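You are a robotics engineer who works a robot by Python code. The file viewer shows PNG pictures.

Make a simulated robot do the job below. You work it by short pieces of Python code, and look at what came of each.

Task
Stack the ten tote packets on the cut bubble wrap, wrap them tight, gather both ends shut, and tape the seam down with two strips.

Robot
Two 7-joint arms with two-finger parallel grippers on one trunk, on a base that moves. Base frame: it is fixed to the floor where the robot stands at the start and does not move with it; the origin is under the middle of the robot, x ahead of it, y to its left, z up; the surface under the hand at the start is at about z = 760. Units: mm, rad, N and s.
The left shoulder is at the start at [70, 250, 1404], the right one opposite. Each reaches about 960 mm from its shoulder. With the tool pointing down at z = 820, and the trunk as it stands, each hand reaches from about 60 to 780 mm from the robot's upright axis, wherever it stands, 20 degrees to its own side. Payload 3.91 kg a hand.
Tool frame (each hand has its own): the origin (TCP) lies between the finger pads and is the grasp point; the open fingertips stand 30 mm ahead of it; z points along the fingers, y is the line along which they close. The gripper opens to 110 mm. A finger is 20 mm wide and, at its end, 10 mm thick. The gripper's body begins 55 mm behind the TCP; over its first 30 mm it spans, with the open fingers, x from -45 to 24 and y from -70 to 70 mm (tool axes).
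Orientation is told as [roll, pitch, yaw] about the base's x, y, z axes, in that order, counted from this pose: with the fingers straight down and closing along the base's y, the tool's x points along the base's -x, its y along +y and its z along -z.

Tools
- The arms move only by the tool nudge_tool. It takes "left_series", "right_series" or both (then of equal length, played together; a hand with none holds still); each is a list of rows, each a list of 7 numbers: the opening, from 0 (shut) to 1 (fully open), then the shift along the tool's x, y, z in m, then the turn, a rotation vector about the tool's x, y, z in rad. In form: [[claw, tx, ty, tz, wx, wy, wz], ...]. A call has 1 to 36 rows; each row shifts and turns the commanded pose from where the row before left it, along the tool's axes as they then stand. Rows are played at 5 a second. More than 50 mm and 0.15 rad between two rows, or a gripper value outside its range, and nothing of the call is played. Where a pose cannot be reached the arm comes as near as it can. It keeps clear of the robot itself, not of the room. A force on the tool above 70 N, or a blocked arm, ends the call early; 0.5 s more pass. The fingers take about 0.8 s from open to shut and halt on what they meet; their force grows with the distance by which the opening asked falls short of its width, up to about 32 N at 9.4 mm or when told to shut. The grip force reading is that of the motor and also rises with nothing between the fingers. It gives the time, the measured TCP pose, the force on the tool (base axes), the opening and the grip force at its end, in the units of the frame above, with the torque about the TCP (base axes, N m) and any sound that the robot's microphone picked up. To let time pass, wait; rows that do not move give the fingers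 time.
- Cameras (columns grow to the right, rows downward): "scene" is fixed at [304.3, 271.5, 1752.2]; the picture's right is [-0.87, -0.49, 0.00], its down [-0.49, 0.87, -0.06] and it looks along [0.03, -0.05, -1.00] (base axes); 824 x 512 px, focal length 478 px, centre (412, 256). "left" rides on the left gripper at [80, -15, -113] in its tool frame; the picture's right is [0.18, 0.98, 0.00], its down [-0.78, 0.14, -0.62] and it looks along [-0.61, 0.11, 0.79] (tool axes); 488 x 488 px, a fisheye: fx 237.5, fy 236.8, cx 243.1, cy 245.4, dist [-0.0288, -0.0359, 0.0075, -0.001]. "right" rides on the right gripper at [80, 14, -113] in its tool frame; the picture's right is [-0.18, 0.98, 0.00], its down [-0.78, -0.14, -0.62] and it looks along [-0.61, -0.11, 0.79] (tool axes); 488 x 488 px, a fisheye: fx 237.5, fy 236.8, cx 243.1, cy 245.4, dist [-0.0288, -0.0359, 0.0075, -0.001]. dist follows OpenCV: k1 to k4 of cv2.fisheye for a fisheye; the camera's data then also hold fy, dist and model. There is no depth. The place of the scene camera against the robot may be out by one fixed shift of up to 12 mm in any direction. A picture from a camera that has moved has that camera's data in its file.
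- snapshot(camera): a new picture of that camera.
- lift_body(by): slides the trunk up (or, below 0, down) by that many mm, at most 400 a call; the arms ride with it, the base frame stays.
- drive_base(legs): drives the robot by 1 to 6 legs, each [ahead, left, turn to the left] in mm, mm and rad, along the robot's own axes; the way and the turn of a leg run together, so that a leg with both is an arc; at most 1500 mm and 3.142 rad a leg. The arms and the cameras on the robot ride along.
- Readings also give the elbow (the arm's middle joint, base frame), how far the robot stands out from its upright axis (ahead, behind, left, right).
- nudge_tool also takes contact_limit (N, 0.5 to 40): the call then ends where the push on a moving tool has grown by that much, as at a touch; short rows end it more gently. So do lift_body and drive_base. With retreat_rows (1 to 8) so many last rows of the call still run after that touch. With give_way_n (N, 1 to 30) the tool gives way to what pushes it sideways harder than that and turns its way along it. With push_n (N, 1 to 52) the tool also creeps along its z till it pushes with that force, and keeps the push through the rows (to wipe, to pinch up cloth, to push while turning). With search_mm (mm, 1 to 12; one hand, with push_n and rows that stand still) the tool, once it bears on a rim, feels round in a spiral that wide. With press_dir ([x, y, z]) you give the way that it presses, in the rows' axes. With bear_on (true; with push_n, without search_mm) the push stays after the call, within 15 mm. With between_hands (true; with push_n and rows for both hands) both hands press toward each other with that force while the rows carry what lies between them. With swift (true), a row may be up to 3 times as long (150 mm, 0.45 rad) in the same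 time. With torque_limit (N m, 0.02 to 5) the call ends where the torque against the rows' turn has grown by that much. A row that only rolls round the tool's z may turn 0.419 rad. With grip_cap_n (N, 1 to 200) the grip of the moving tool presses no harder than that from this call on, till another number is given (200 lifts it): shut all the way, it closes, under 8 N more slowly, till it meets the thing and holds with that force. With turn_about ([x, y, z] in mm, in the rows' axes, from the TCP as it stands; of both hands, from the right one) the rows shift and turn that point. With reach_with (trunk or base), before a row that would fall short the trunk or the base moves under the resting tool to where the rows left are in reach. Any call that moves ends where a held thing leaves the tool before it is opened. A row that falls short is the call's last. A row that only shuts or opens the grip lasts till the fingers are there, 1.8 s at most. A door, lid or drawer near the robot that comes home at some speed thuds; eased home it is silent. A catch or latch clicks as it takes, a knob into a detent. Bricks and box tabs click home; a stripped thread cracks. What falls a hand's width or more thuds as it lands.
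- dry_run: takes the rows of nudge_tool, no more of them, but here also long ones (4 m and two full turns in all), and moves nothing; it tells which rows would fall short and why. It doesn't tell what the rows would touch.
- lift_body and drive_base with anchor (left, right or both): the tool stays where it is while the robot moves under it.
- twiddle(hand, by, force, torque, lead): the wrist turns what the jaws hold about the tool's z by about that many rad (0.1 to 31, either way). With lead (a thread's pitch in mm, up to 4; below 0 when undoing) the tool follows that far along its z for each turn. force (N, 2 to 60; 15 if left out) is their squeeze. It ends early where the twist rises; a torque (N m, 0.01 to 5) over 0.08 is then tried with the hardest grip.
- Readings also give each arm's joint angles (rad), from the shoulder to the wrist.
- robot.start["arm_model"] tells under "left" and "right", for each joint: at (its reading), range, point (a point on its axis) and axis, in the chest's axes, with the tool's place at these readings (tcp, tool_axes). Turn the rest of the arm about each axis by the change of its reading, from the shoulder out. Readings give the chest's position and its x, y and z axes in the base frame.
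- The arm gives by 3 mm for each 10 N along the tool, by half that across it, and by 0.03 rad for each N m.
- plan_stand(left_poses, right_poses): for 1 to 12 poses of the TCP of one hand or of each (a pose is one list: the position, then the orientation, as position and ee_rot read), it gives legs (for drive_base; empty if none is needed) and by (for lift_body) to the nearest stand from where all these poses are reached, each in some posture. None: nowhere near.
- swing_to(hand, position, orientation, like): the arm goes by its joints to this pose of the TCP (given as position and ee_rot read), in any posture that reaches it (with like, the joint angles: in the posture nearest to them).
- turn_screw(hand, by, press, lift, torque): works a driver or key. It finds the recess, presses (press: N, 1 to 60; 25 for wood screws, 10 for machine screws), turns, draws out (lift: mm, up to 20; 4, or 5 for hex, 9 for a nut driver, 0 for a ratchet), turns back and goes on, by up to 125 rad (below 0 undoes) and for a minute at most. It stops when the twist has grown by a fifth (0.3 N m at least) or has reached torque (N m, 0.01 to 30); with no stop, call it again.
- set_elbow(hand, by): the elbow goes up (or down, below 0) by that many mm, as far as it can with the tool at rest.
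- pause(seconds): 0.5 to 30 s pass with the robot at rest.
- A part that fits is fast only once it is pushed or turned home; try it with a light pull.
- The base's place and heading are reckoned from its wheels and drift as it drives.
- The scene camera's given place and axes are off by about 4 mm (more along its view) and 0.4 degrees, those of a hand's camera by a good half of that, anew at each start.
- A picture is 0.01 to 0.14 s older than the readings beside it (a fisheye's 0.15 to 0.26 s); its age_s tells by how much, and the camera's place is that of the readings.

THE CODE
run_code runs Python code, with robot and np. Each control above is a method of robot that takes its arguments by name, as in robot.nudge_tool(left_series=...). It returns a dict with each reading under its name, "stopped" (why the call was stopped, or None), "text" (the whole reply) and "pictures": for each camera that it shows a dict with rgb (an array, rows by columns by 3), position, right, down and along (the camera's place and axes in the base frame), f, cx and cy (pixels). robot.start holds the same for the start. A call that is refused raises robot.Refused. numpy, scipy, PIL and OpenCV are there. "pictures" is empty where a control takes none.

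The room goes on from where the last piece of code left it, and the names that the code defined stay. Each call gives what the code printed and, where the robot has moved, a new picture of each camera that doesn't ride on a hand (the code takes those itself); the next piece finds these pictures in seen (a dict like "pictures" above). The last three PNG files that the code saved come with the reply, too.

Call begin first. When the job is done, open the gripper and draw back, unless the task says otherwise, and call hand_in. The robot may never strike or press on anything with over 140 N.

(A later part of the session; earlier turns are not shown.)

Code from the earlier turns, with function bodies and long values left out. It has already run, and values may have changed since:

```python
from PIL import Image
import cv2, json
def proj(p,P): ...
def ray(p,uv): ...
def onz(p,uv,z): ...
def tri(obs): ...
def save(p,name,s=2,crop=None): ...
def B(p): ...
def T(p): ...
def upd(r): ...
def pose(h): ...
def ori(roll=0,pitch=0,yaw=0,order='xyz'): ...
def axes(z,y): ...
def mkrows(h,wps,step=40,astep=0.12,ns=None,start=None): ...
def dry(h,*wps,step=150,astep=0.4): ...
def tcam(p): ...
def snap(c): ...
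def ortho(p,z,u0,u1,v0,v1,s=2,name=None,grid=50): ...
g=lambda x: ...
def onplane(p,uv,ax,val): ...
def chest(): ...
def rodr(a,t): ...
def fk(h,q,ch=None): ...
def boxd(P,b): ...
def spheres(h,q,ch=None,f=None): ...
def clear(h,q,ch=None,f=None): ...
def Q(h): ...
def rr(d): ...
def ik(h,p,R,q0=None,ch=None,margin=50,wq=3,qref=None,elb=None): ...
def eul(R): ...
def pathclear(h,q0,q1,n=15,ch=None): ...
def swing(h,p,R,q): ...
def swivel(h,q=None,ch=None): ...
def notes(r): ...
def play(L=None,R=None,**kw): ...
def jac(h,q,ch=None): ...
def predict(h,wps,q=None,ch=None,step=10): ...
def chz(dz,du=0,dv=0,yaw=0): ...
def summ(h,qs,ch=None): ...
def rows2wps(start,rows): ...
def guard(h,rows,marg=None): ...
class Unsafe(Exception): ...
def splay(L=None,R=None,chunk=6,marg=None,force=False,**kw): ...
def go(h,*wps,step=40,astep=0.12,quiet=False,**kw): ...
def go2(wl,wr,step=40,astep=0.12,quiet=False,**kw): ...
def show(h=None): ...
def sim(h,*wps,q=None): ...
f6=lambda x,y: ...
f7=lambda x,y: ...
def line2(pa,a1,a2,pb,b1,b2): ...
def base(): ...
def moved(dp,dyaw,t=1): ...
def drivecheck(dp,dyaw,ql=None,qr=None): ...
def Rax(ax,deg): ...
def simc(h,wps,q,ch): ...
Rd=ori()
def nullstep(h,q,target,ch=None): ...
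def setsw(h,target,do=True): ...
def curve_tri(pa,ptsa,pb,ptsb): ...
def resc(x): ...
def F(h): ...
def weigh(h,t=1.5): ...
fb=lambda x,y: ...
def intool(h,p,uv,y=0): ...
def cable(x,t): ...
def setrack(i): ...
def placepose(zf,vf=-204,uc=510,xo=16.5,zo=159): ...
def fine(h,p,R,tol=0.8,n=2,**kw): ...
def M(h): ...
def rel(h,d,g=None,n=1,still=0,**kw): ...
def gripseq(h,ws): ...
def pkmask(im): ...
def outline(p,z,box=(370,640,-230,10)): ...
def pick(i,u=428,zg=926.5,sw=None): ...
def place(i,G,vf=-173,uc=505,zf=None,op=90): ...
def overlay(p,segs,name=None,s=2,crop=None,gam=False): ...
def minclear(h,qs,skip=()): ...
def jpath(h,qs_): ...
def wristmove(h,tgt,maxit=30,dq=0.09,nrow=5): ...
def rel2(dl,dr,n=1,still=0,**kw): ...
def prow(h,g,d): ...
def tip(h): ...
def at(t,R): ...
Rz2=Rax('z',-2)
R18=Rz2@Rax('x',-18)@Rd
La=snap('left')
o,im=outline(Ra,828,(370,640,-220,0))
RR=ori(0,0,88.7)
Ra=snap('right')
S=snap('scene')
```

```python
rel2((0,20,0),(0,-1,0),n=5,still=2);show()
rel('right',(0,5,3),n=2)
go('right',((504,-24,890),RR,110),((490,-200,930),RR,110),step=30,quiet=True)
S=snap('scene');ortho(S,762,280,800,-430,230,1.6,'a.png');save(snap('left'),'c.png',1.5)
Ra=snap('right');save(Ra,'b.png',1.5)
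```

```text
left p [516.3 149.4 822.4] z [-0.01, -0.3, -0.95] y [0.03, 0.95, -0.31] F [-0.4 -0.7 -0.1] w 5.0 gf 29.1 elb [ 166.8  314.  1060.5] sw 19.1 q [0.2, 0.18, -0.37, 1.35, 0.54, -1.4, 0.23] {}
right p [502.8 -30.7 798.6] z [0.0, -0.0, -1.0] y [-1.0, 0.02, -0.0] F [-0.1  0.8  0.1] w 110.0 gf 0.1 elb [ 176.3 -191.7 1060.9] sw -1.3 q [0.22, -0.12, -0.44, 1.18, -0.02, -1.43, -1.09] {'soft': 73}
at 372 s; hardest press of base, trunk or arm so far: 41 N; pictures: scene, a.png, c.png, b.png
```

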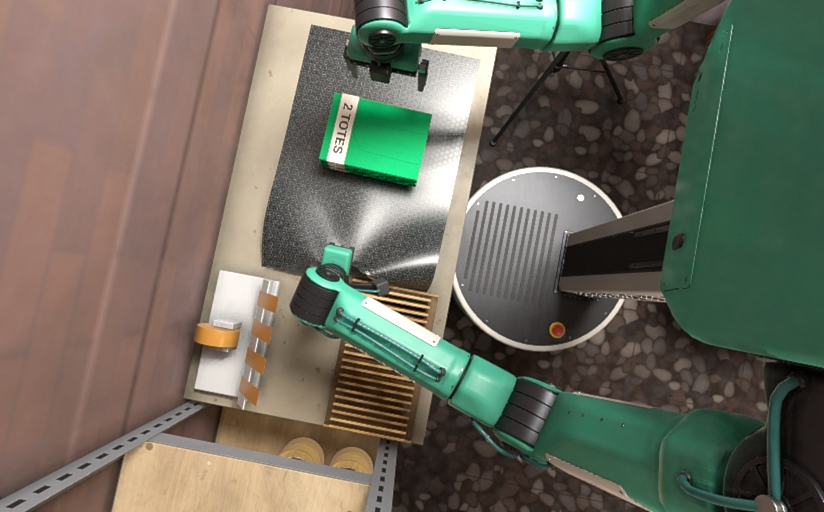

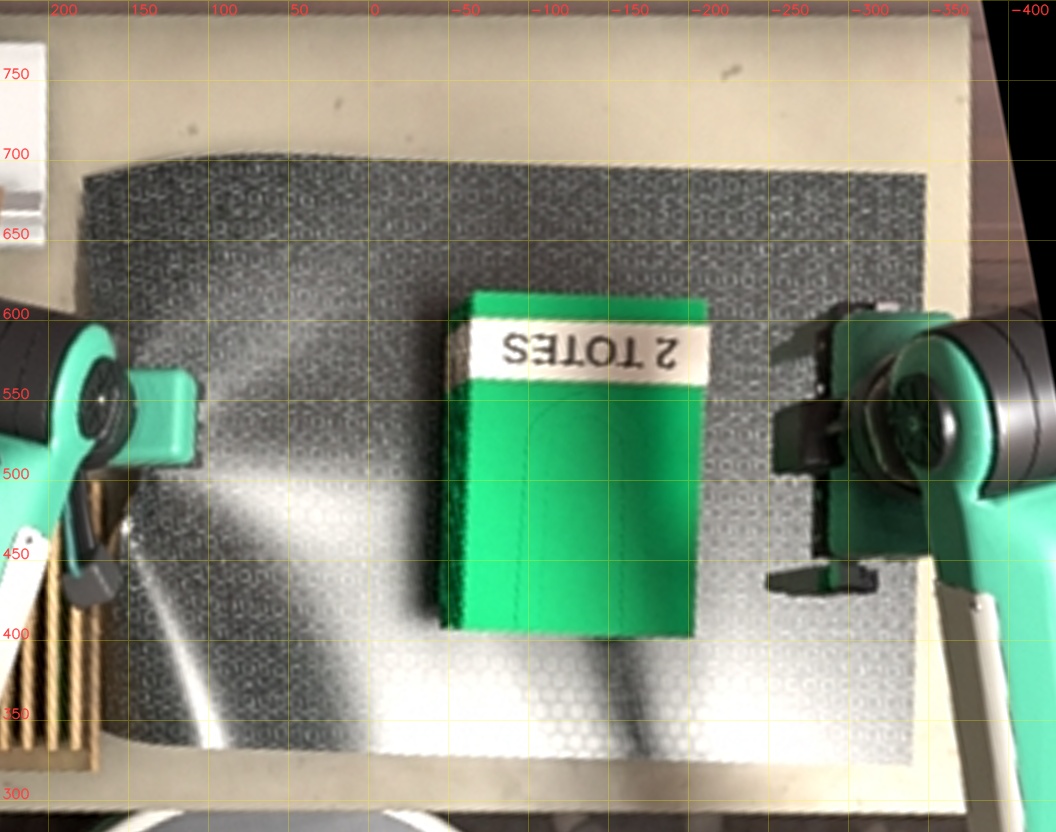

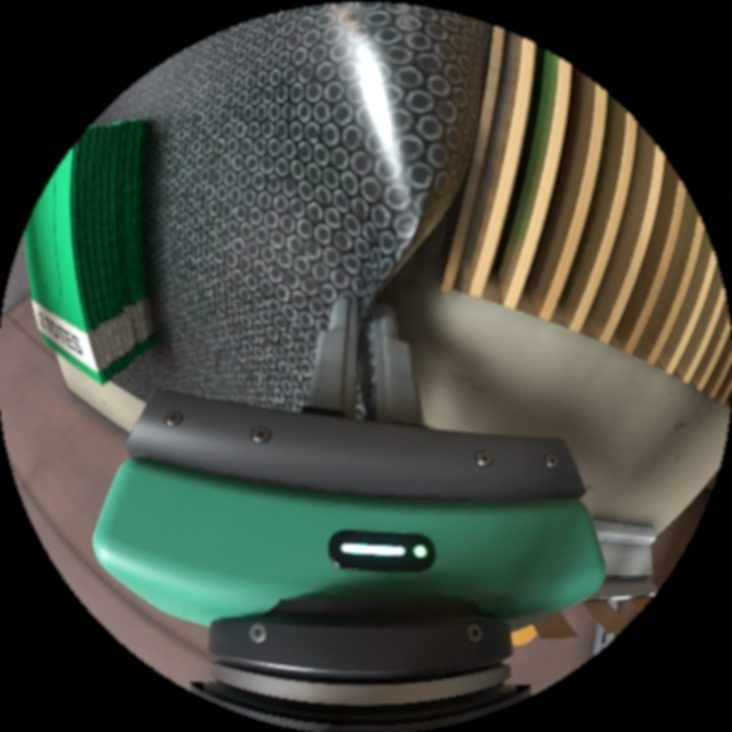

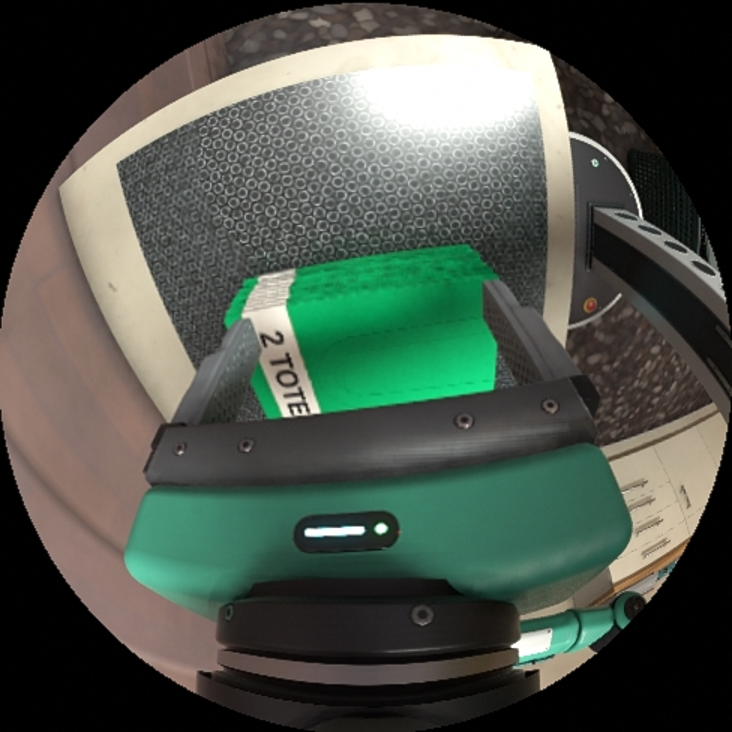

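```python
Robs2=Rax('x',12)@Rax('y',-12)@Rd
go('right',((470,-285,960),Robs2,110),quiet=True);show('right')
def arcpt(c,r,deg,u): return np.array([u,c[0]+r*np.cos(np.radians(deg)),c[1]+r*np.sin(np.radians(deg))])
Rz1=Rax('z',-1.5)
w=[]
for deg,r_,tl in[(20,178,-18),(35,175,-18),(50,174,-15),(65,174,-10),(80,174,-5),(92,174,0)]:
    R=Rz1@Rax('x',tl)@Rd;w.append((at(arcpt((-43,763),r_,deg,514),R),R,0))
go('left',*w,step=20)
La=snap('left');Ra=snap('right');save(La,'a.png',1.7);save(Ra,'b.png',1.7)
```

```text
right p [ 468.2 -286.2  960.8] z [0.2, 0.2, -0.96] y [0.01, 0.98, 0.21] F [ 0.5 -0.2  0.6] w 110.0 gf 0.1 elb [  96.4 -183.9 1047.3] sw -13.3 q [0.02, -0.18, 0.35, 1.93, 0.09, -1.76, -0.31] {'soft': 72}
left p [513.2 -50.1 966.7] z [0.01, -0.0, -1.0] y [0.03, 1.0, -0.0] F [-0.8 -0.4 -1.1] w 5.0 gf 29.1 elb [ 232.9  184.9 1085.6] sw 9.7 q [0.39, -0.13, -0.68, 1.45, 0.15, -1.82, 0.69] {}
at 382 s; hardest press of base, trunk or arm so far: 41 N; pictures: scene, a.png, b.png
```

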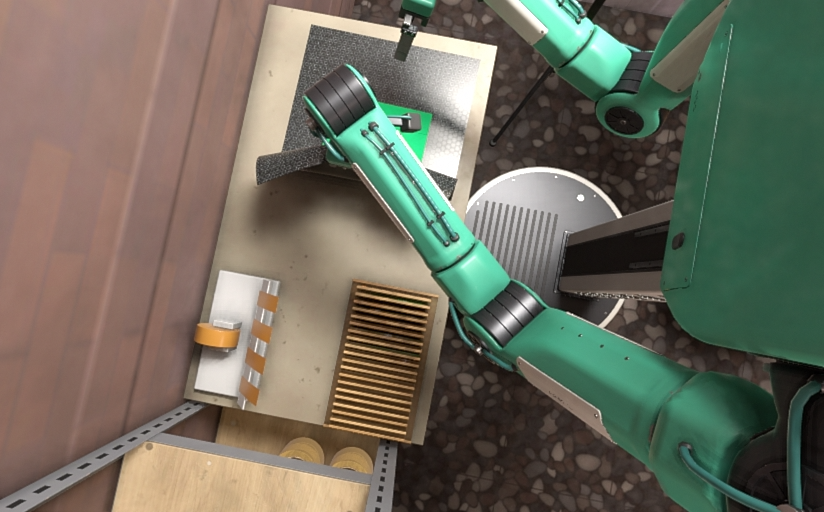

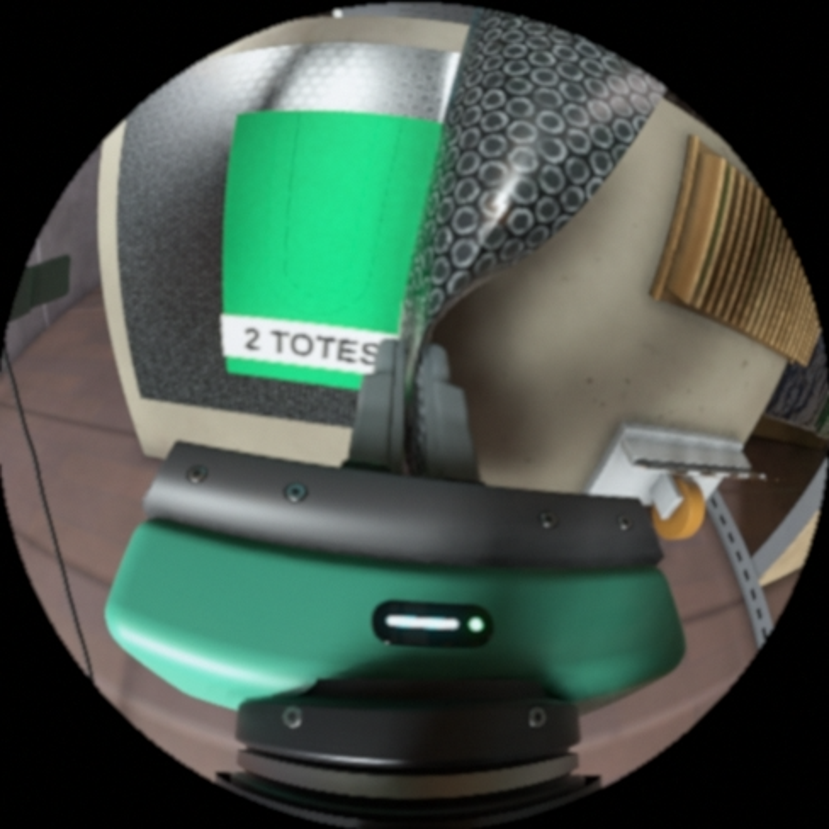

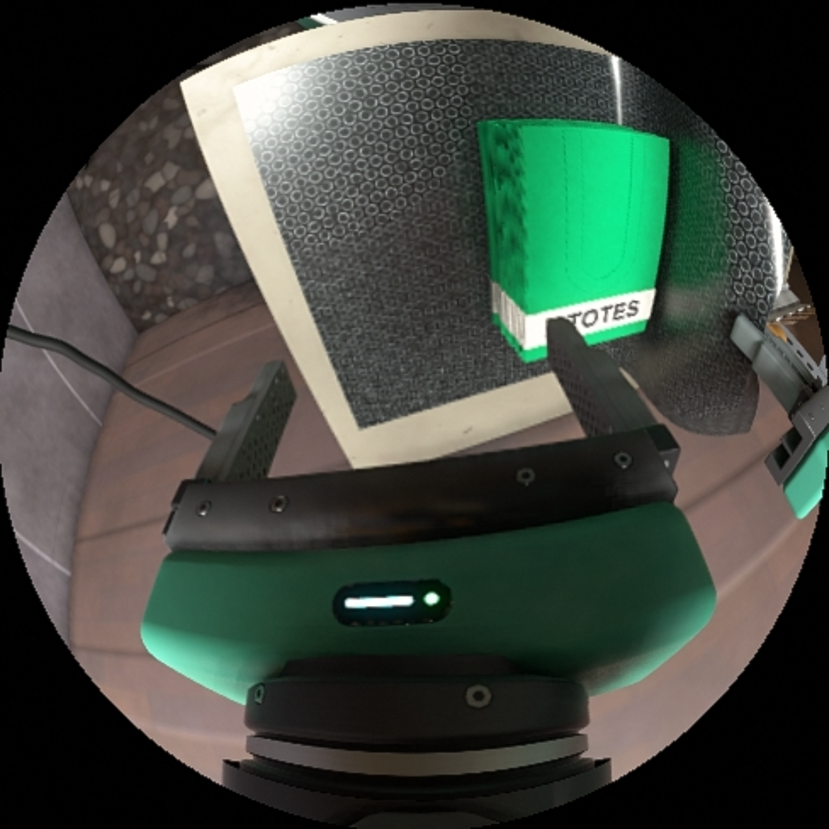

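```python
w=[]
R0l=Rz1@Rd
for deg,r_ in[(110,108),(125,108),(140,108),(155,108),(166,108)]:
    w.append((at(arcpt((-43,830),r_,deg,512),R0l),R0l,0))
go('right',((470,-300,965),Robs2,110),quiet=True)
go('left',*w,step=20)
La=snap('left');Ra=snap('right');save(La,'a.png',1.7);save(Ra,'b.png',1.7)
```

```text
left p [ 510.9 -148.3  886.8] z [0.0, 0.0, -1.0] y [0.03, 1.0, 0.0] F [ 0.3  0.6 -0.6] w 5.0 gf 28.7 elb [ 288.   148.6 1123.6] sw 25.5 q [0.57, -0.22, -1.01, 1.0, 0.37, -1.5, 0.93] {}
at 387 s; hardest press of base, trunk or arm so far: 41 N; pictures: scene, a.png, b.png
```

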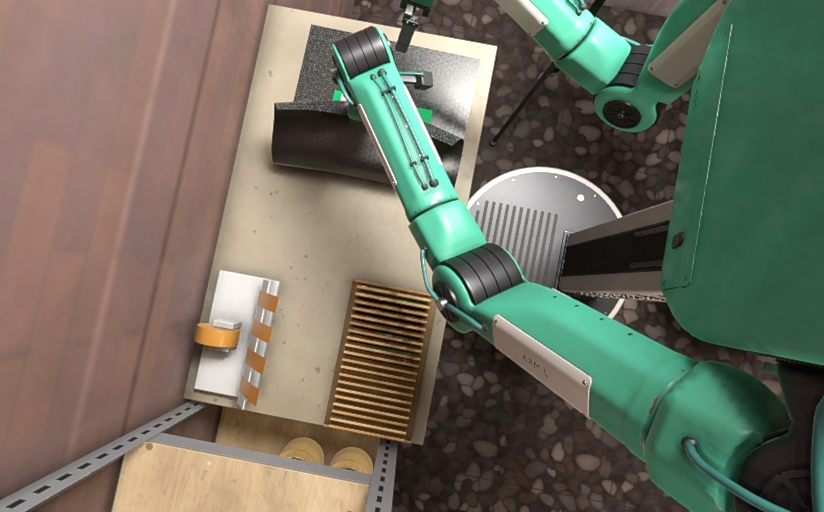

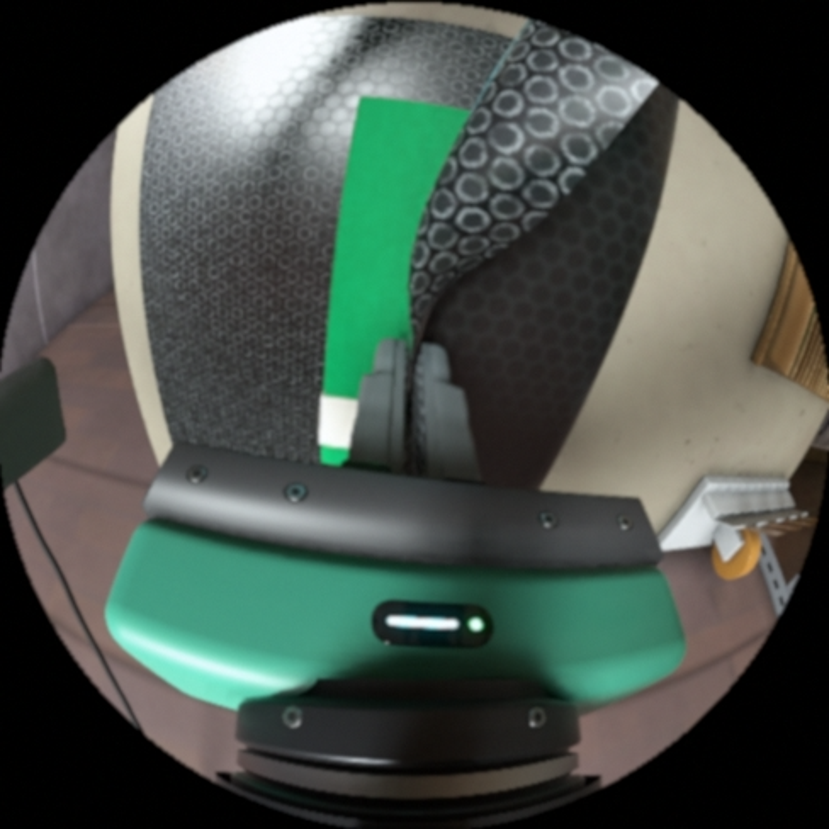

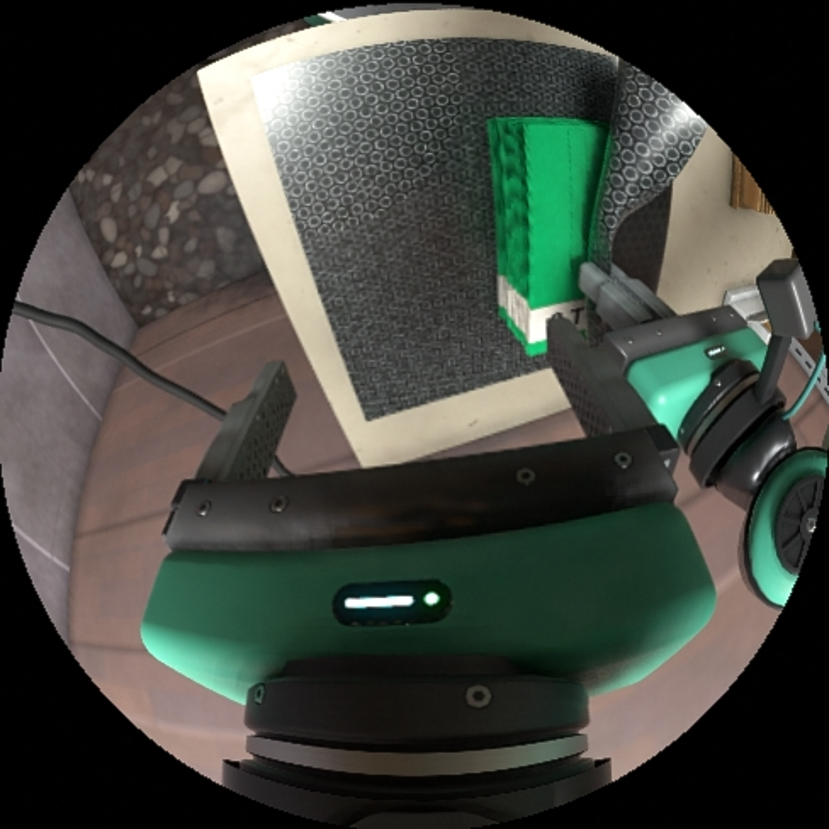

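```python
def crop(p,box,s,gam=False):
    im=Image.fromarray(g(p['rgb']) if gam else p['rgb']).crop(box);return np.array(im.resize((int(im.width*s),int(im.height*s)),Image.BICUBIC))
ims=[crop(Ra,(260,20,440,230),3)]
for v,z in[(-152,840),(-158,838),(-164,838)]:
    go('left',(at((512,v,z),R0l),R0l,0),step=6,quiet=True);f,m=weigh('left',1.0);print(tip('left'),f,m)
    ims.append(crop(snap('right'),(260,20,440,230),3))
Image.fromarray(np.hstack(ims[1:])).save('b.png')
S=snap('scene');ortho(S,800,280,800,-380,100,2,'a.png');save(snap('left'),'c.png',1.7)
```

```text
[ 511.6 -151.6  839.3] [-0.3 -0.1  1.8] [ 34.7 -22.2   0. ]
[ 513.2 -157.8  837. ] [0.3 0.5 1.9] [79.1 15.6 30. ]
[ 510.7 -164.4  837.5] [ 0.3 -0.   1.6] [ 34.8   9.4 -10. ]
at 393 s; hardest press of base, trunk or arm so far: 41 N; pictures: scene, b.png, a.png, c.png
```

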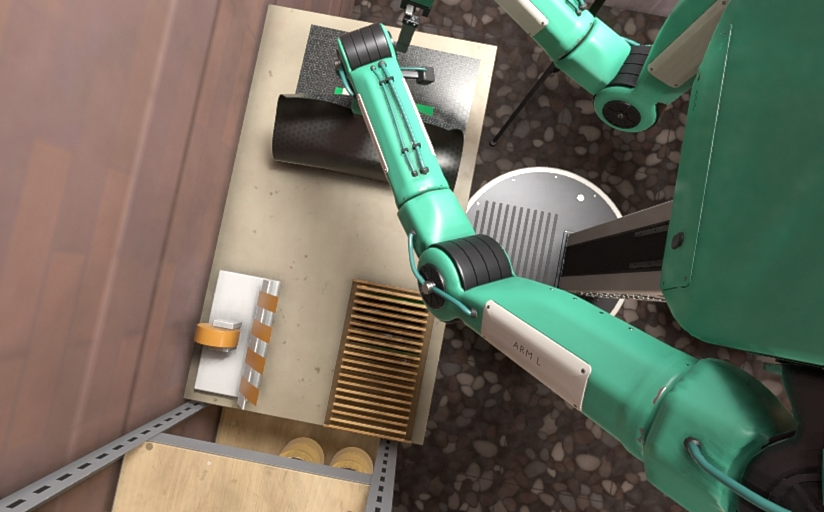

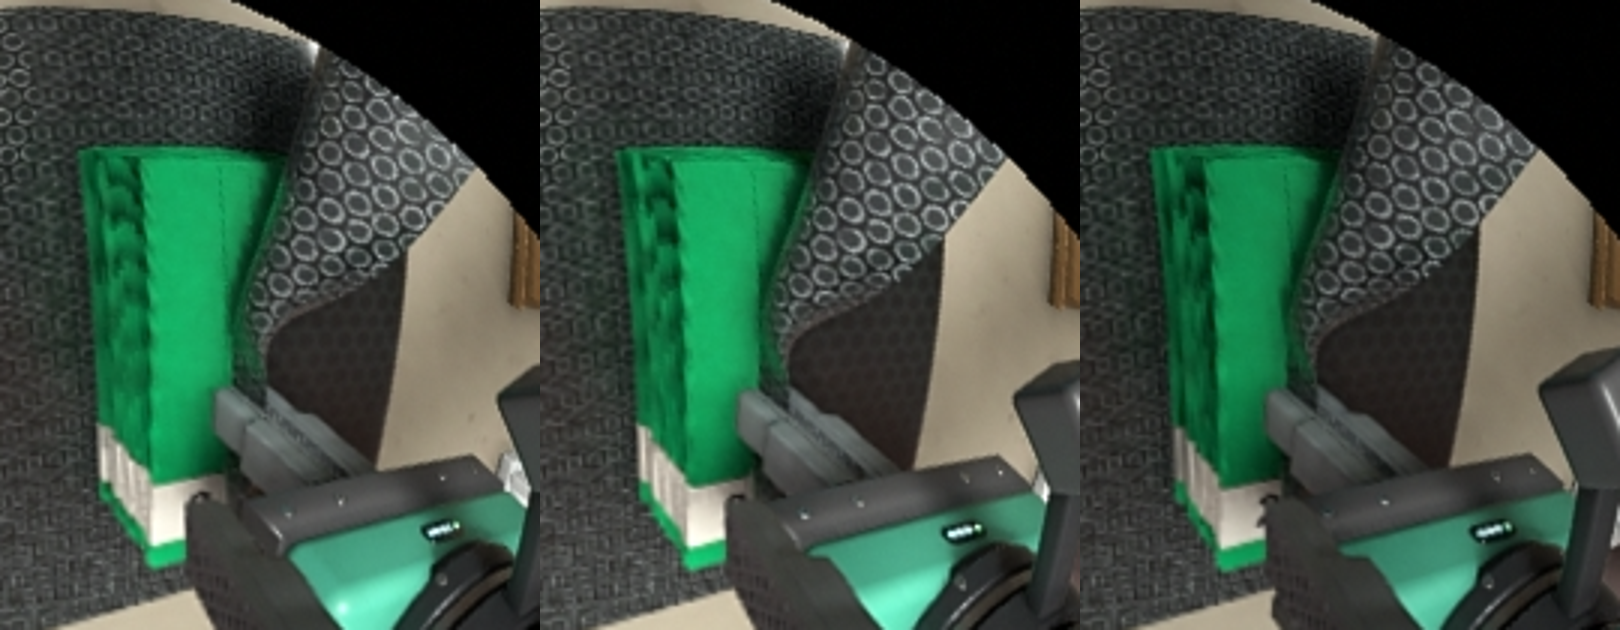

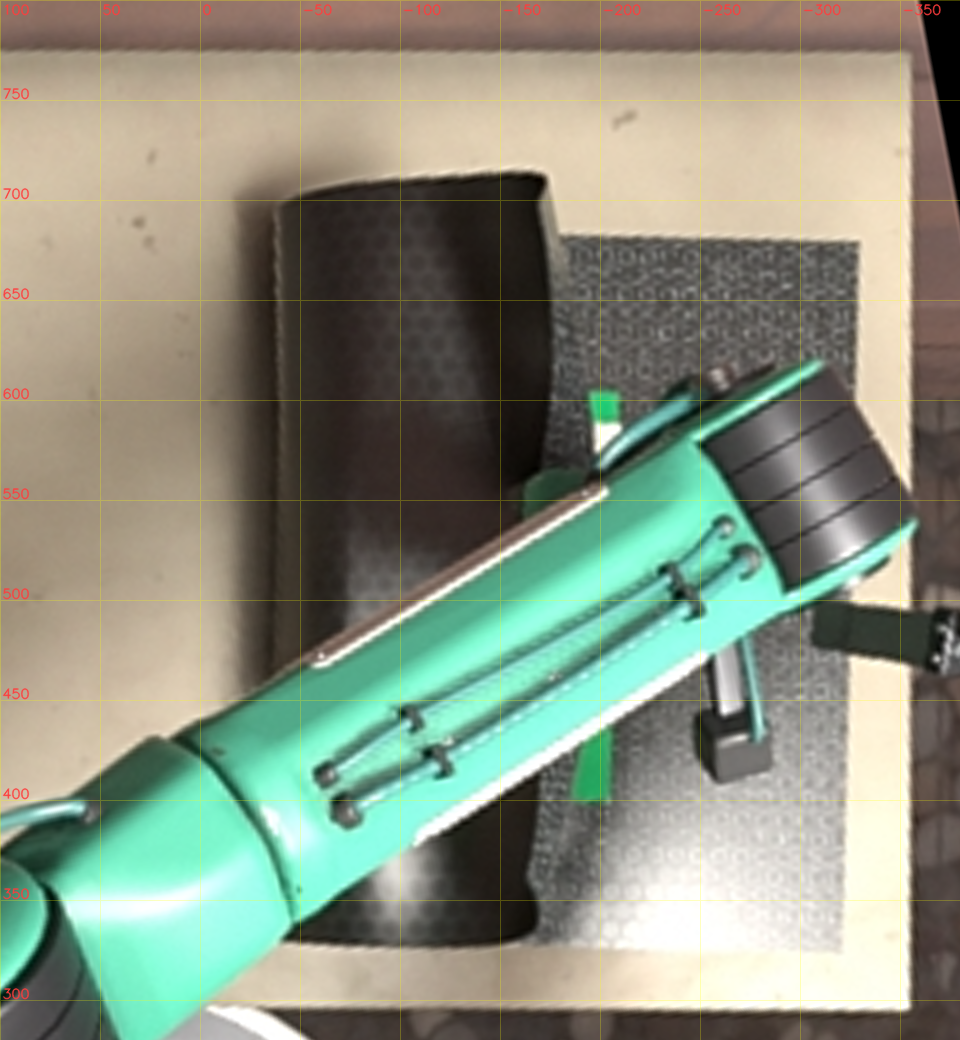

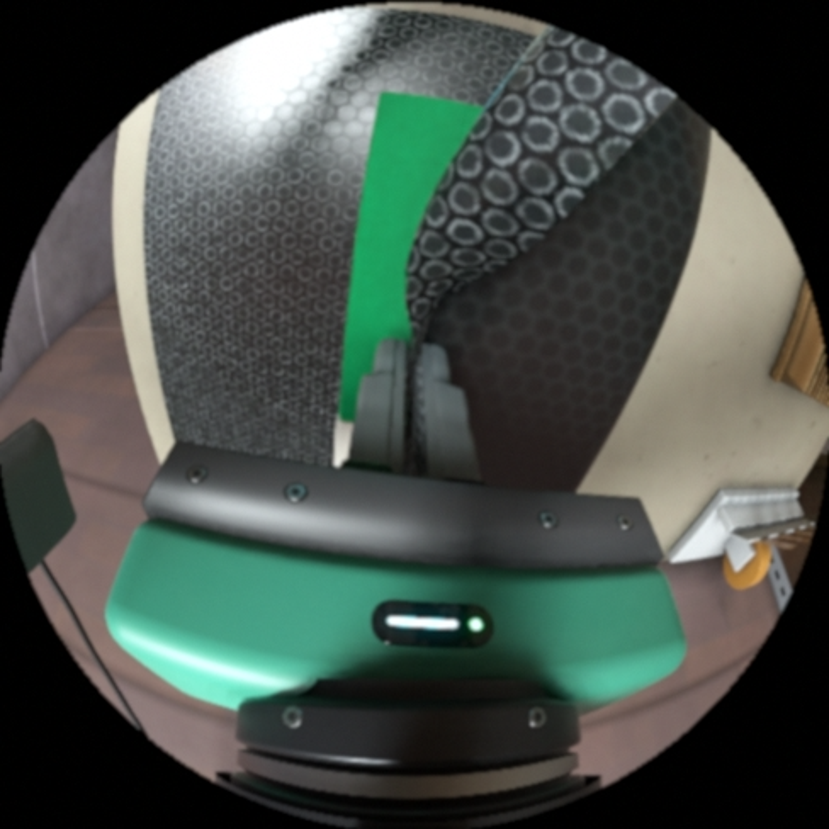

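```python
go('left',(at((512,-153,837),R0l),R0l,0),step=6,quiet=True)
go('right',((450,-315,985),Robs2,110),quiet=True)
ims=[crop(snap('right'),(240,20,440,230),3)]
rows=[prow('left',w_,(0,-2.5,0)) for w_ in (12,20,30,40,50,60)]+[prow('left',60,(0,0,0))]*2
play(L=rows);show('left')
ims.append(crop(snap('right'),(240,20,440,230),3));save(snap('left'),'a.png',1.7)
Image.fromarray(np.hstack(ims)).save('b.png')
```

```text
left p [ 513.3 -166.2  868.1] z [0.0, 0.0, -1.0] y [0.03, 1.0, 0.0] F [ 0.2  0.2 -0.3] w 59.9 gf 0.0 elb [ 311.   134.9 1146.4] sw 35.5 q [0.66, -0.24, -1.17, 0.87, 0.52, -1.39, 0.99] {}
at 397 s; hardest press of base, trunk or arm so far: 41 N; pictures: scene, a.png, b.png
```

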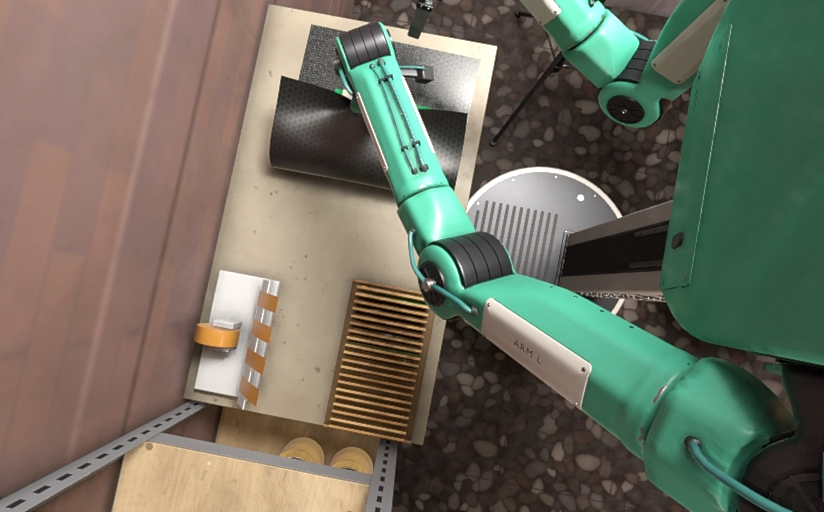

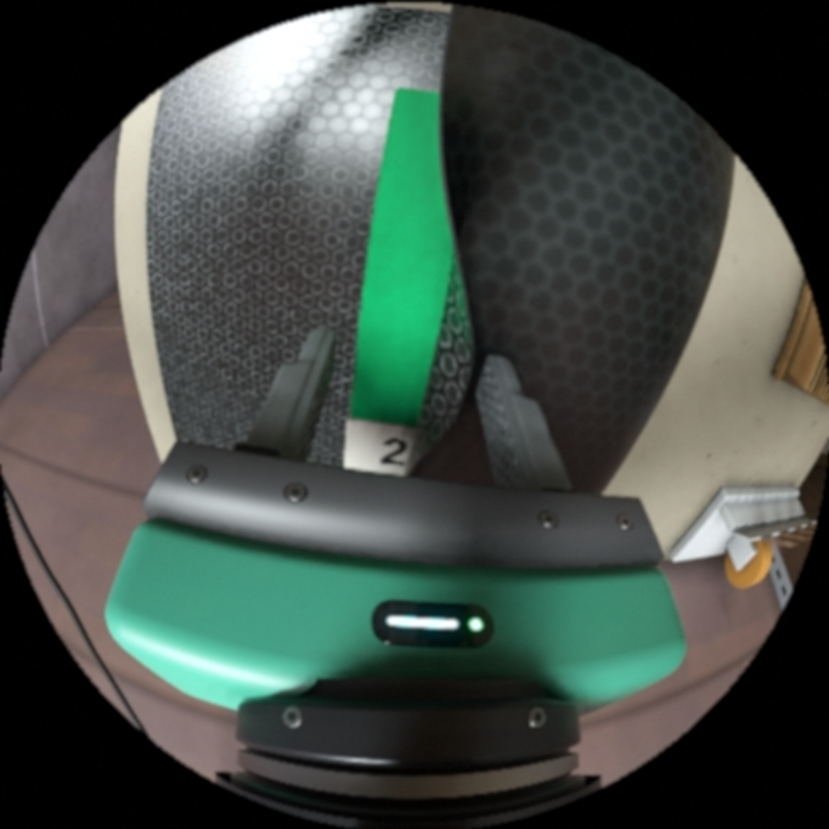

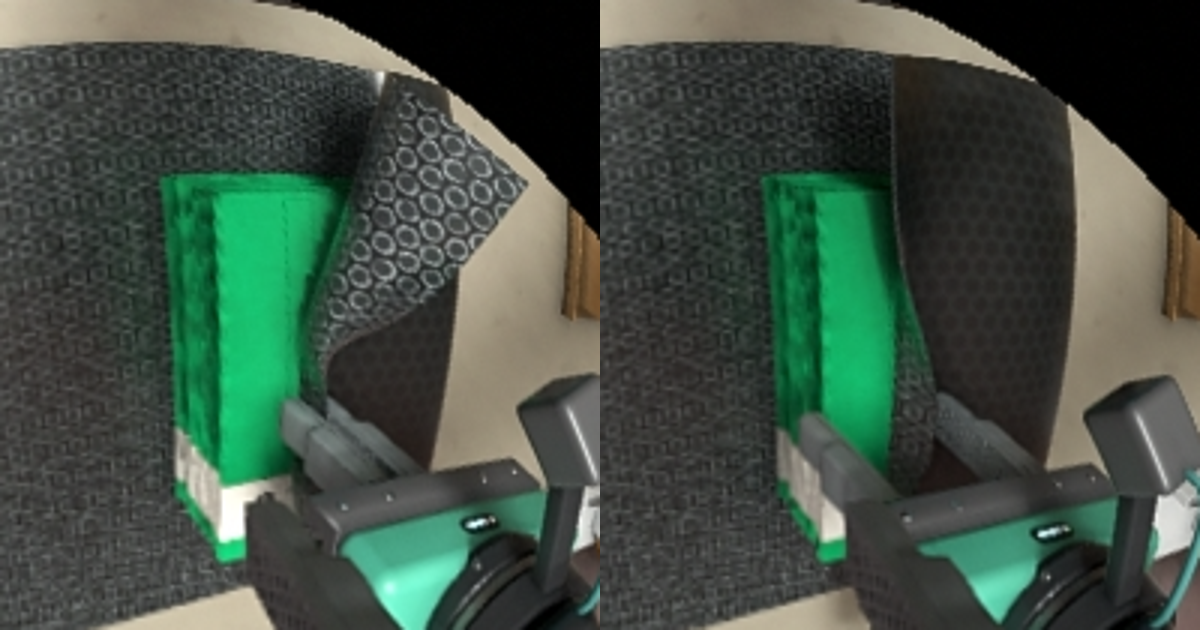

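```python
ims=[];iml=[]
for dz in(15,20,25):
    rel('left',(0,6,dz),n=3,still=2);print(tip('left'),F('left'))
    ims.append(crop(snap('right'),(240,20,440,260),2.5));iml.append(crop(snap('left'),(80,0,480,330),1.25))
Image.fromarray(np.vstack([np.hstack(ims),np.hstack(iml)])).save('b.png')
```

```text
[ 512.4 -161.2  852.2] [ 0.1 -0.   0.1]
[ 512.6 -155.   872.2] [-0.8 -0.4 -0.2]
[ 511.6 -150.3  896.3] [-1.4 -0.5 -0.7]
at 401 s; hardest press of base, trunk or arm so far: 41 N; pictures: scene, b.png
```

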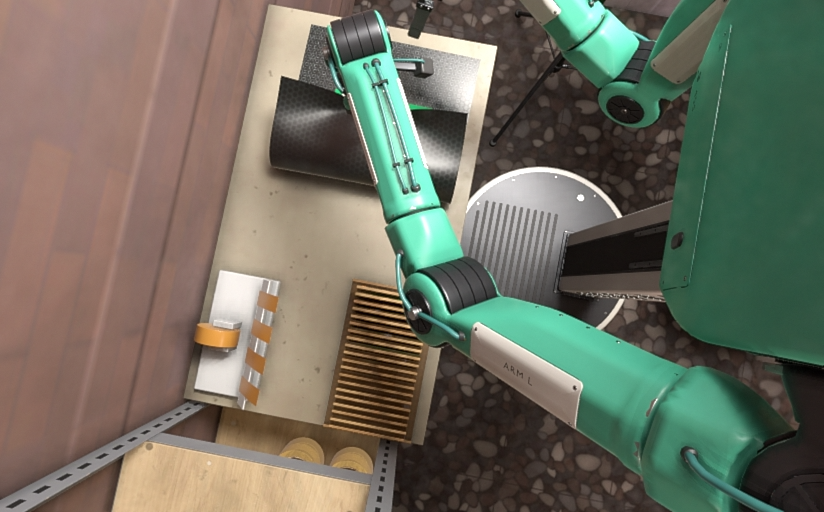

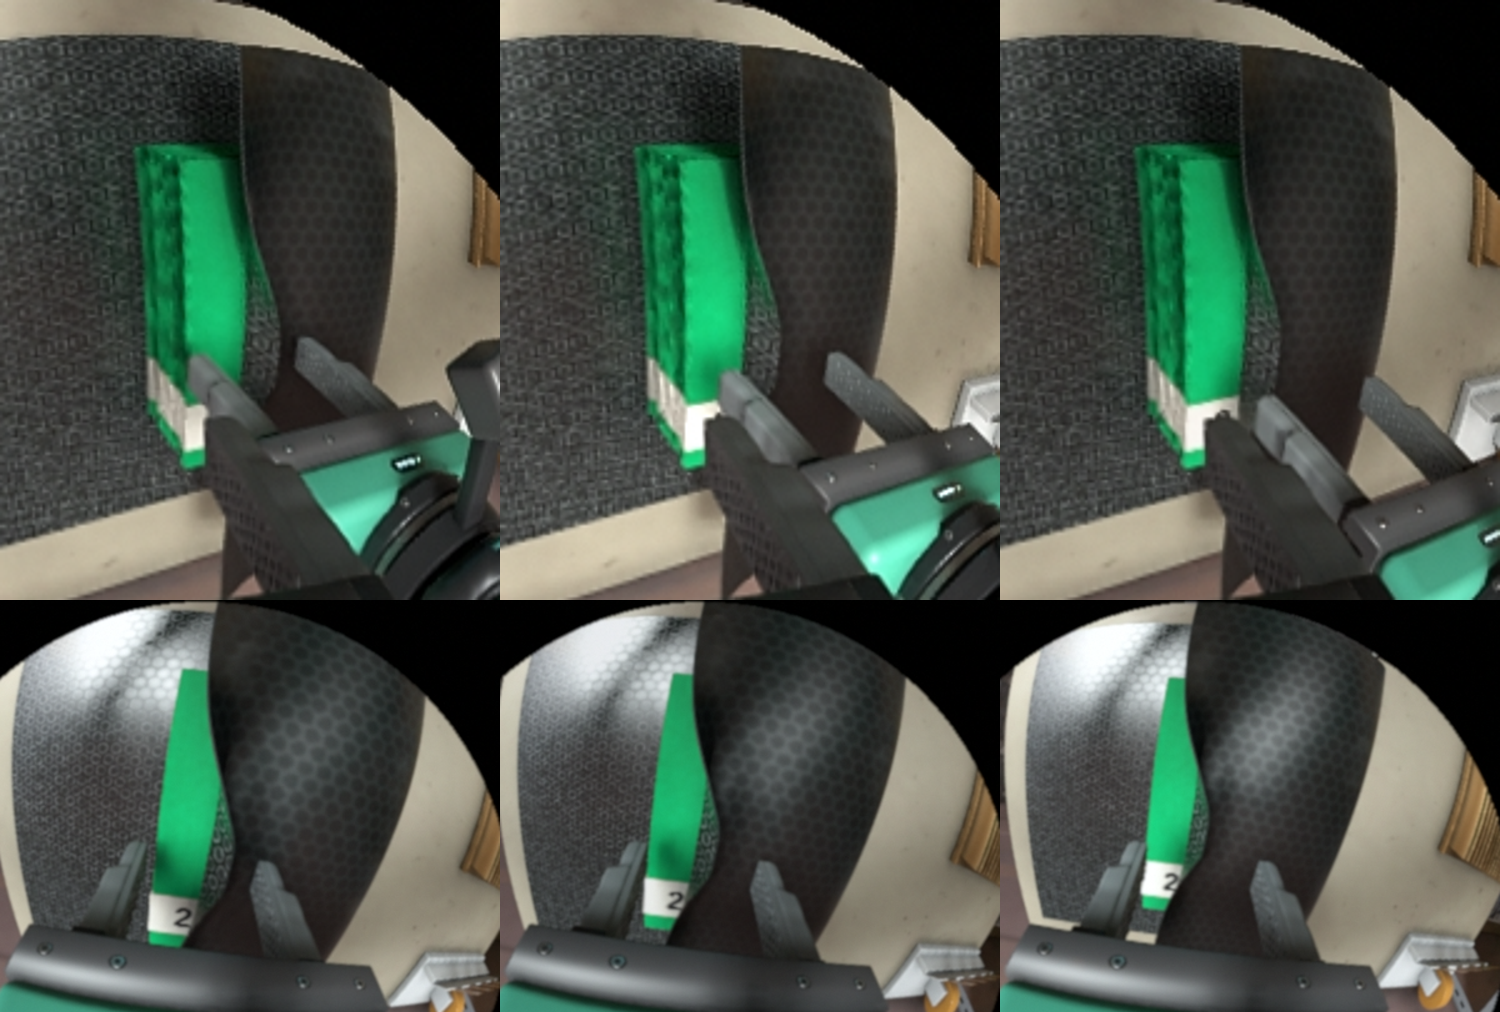

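```python
Rv=Rax('z',-22)@Rax('y',-40)@Rd
w=[((480,0,960),Rd,110),((330,-10,900),Rv,110)]
sim('left',*w)
go('left',*w)
La=snap('left');save(g(La['rgb']),'a.png',2)
S=snap('scene');ortho(S,830,280,800,-380,100,2,'b.png');
```

```text
left {'post1': 88} lim [1.45, 0.25, 1.06, 0.58, 2.25, 0.31, 1.76] q [0.3, 0.44, -1.51, 1.93, -0.33, -1.22, 1.24] elb [ 179.4  401.9 1088.9] 35.9
left p [332.8  -8.1 899.7] z [0.6, -0.24, -0.76] y [0.37, 0.93, -0.0] F [-0.2  0.8 -0.1] w 109.9 gf 0.1 elb [ 175.8  402.2 1087.9] sw 35.6 q [0.29, 0.45, -1.5, 1.92, -0.35, -1.21, 1.25] {}
at 405 s; hardest press of base, trunk or arm so far: 41 N; pictures: scene, a.png, b.png
```

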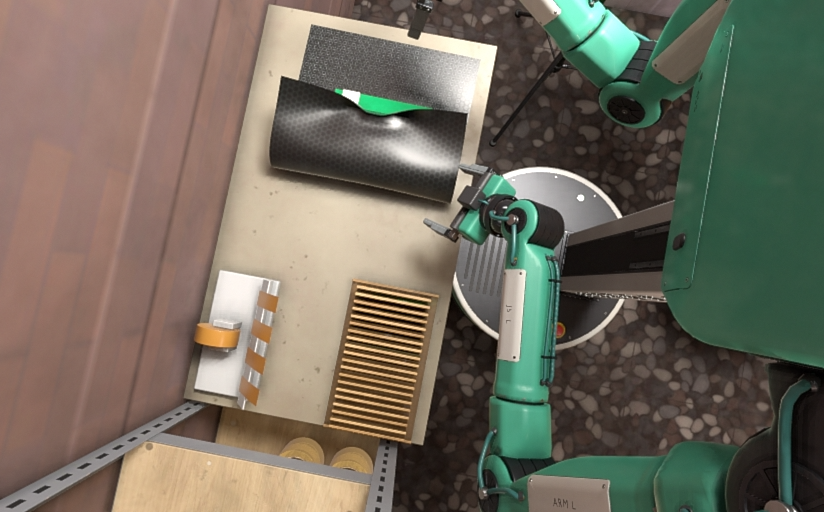

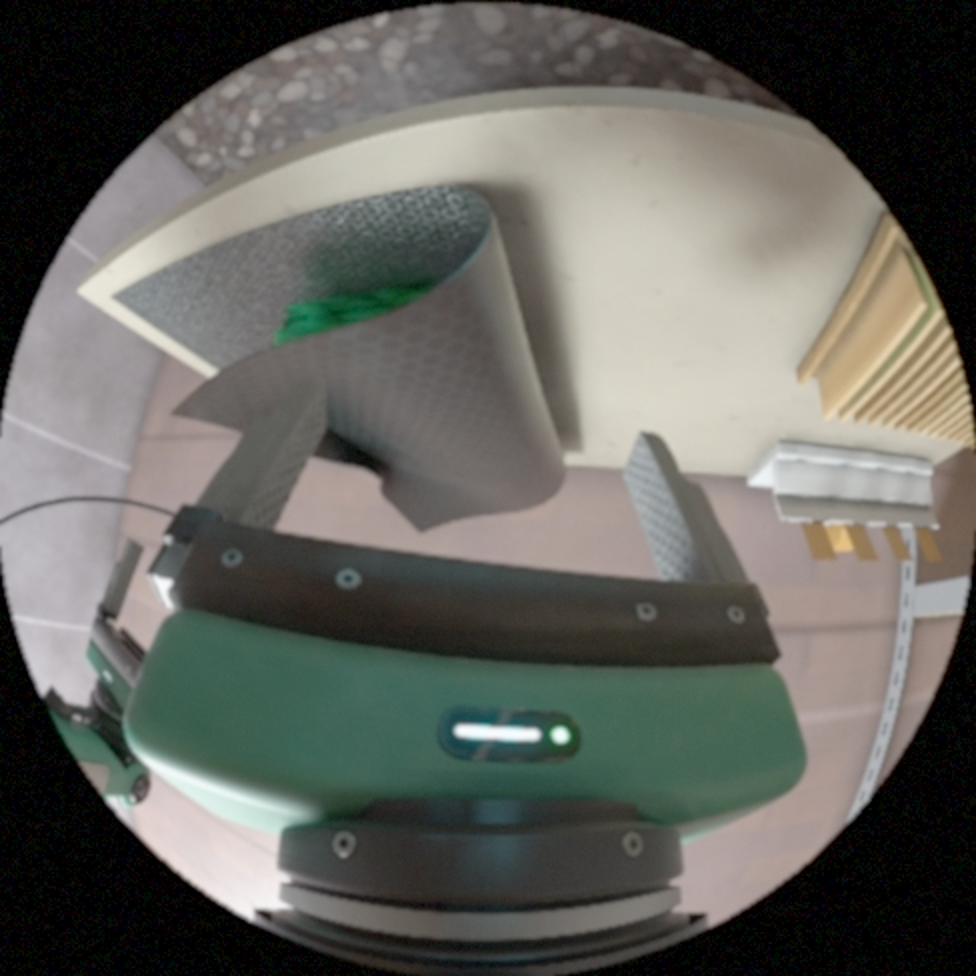

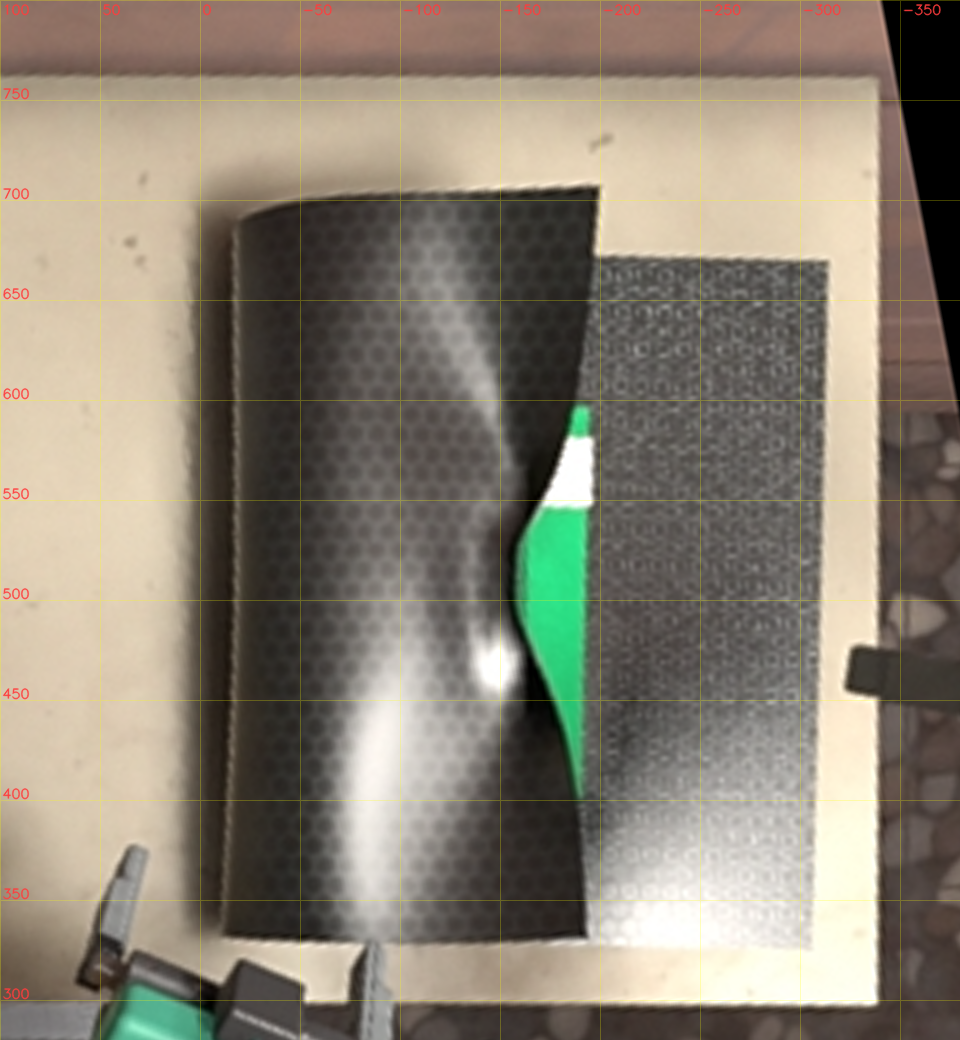

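```python
def up(p,box=None,s=2,gam=True):
    im=g(p['rgb']) if gam else p['rgb']
    im=Image.fromarray(im)
    if box: im=im.crop(box)
    return np.array(im.resize((int(im.width*s),int(im.height*s)),Image.BICUBIC).rotate(180))
def out(name,*ims):
    H=max(i.shape[0] for i in ims);Image.fromarray(np.hstack([np.pad(i,((0,H-i.shape[0]),(0,0),(0,0))) for i in ims])).save(name)
RR=ori(0,0,88.7)
go('right',((503,-260,930),RR,110),((503,-225,880),RR,110),quiet=True)
go('right',((503,-220,798),RR,110),step=15,contact_limit=5)
Ra=snap('right');print([onz(Ra,uv,763) for uv in[(243,230)]]);out('a.png',up(Ra,(60,120,430,320),3))
def frontimg(p,plane_ax,val,a0,a1,z0,z1,s=4,gam=True,grid=20):
    "vertical plane view; horizontal axis runs from a1 (left) to a0"
    aa=np.arange(a1,a0,-1/s);zz=np.arange(z1,z0,-1/s);Aa,Z=np.meshgrid(aa,zz);C=np.full_like(Z,val)
    P=np.stack([C,Aa,Z],-1) if plane_ax==0 else np.stack([Aa,C,Z],-1)
    uv=proj(p,P).astype(np.float32);im=cv2.remap(g(p['rgb']) if gam else p['rgb'],uv[...,0],uv[...,1],cv2.INTER_CUBIC);ov=im.copy()
    for a in range(int(np.ceil(a0/grid))*grid,int(a1)+1,grid):
        x=int((a1-a)*s);cv2.line(ov,(x,0),(x,im.shape[0]),(255,255,0),1)
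    for z in range(int(np.ceil(z0/grid))*grid,int(z1)+1,grid):
        y=int((z1-z)*s);cv2.line(ov,(0,y),(im.shape[1],y),(255,255,0),1)
    im=cv2.addWeighted(im,0.8,ov,0.2,0)
    for a in range(int(np.ceil(a0/grid))*grid,int(a1)+1,grid): cv2.putText(im,str(a),(int((a1-a)*s)+2,12),0,0.4,(255,40,40),1,cv2.LINE_AA)
    for z in range(int(np.ceil(z0/grid))*grid,int(z1)+1,grid): cv2.putText(im,str(z),(2,int((z1-z)*s)-2),0,0.4,(255,40,40),1,cv2.LINE_AA)
    return im
ortho(Ra,763,380,630,-260,-120,4,'b.png',grid=10);
```

```text
right p [ 502.7 -218.7  796.3] z [-0.0, 0.0, -1.0] y [-1.0, 0.02, 0.0] F [-0.4 -1.1 -0.1] w 110.0 gf 0.1 elb [ 146.4 -306.6 1055.8] sw 16.4 q [0.15, 0.16, -0.3, 1.35, 0.2, -1.44, -1.29] {'soft': 58, 'cable': 68}
[array([ 508.1, -200.8,  763. ])]
at 414 s; hardest press of base, trunk or arm so far: 41 N; pictures: scene, a.png, b.png
```

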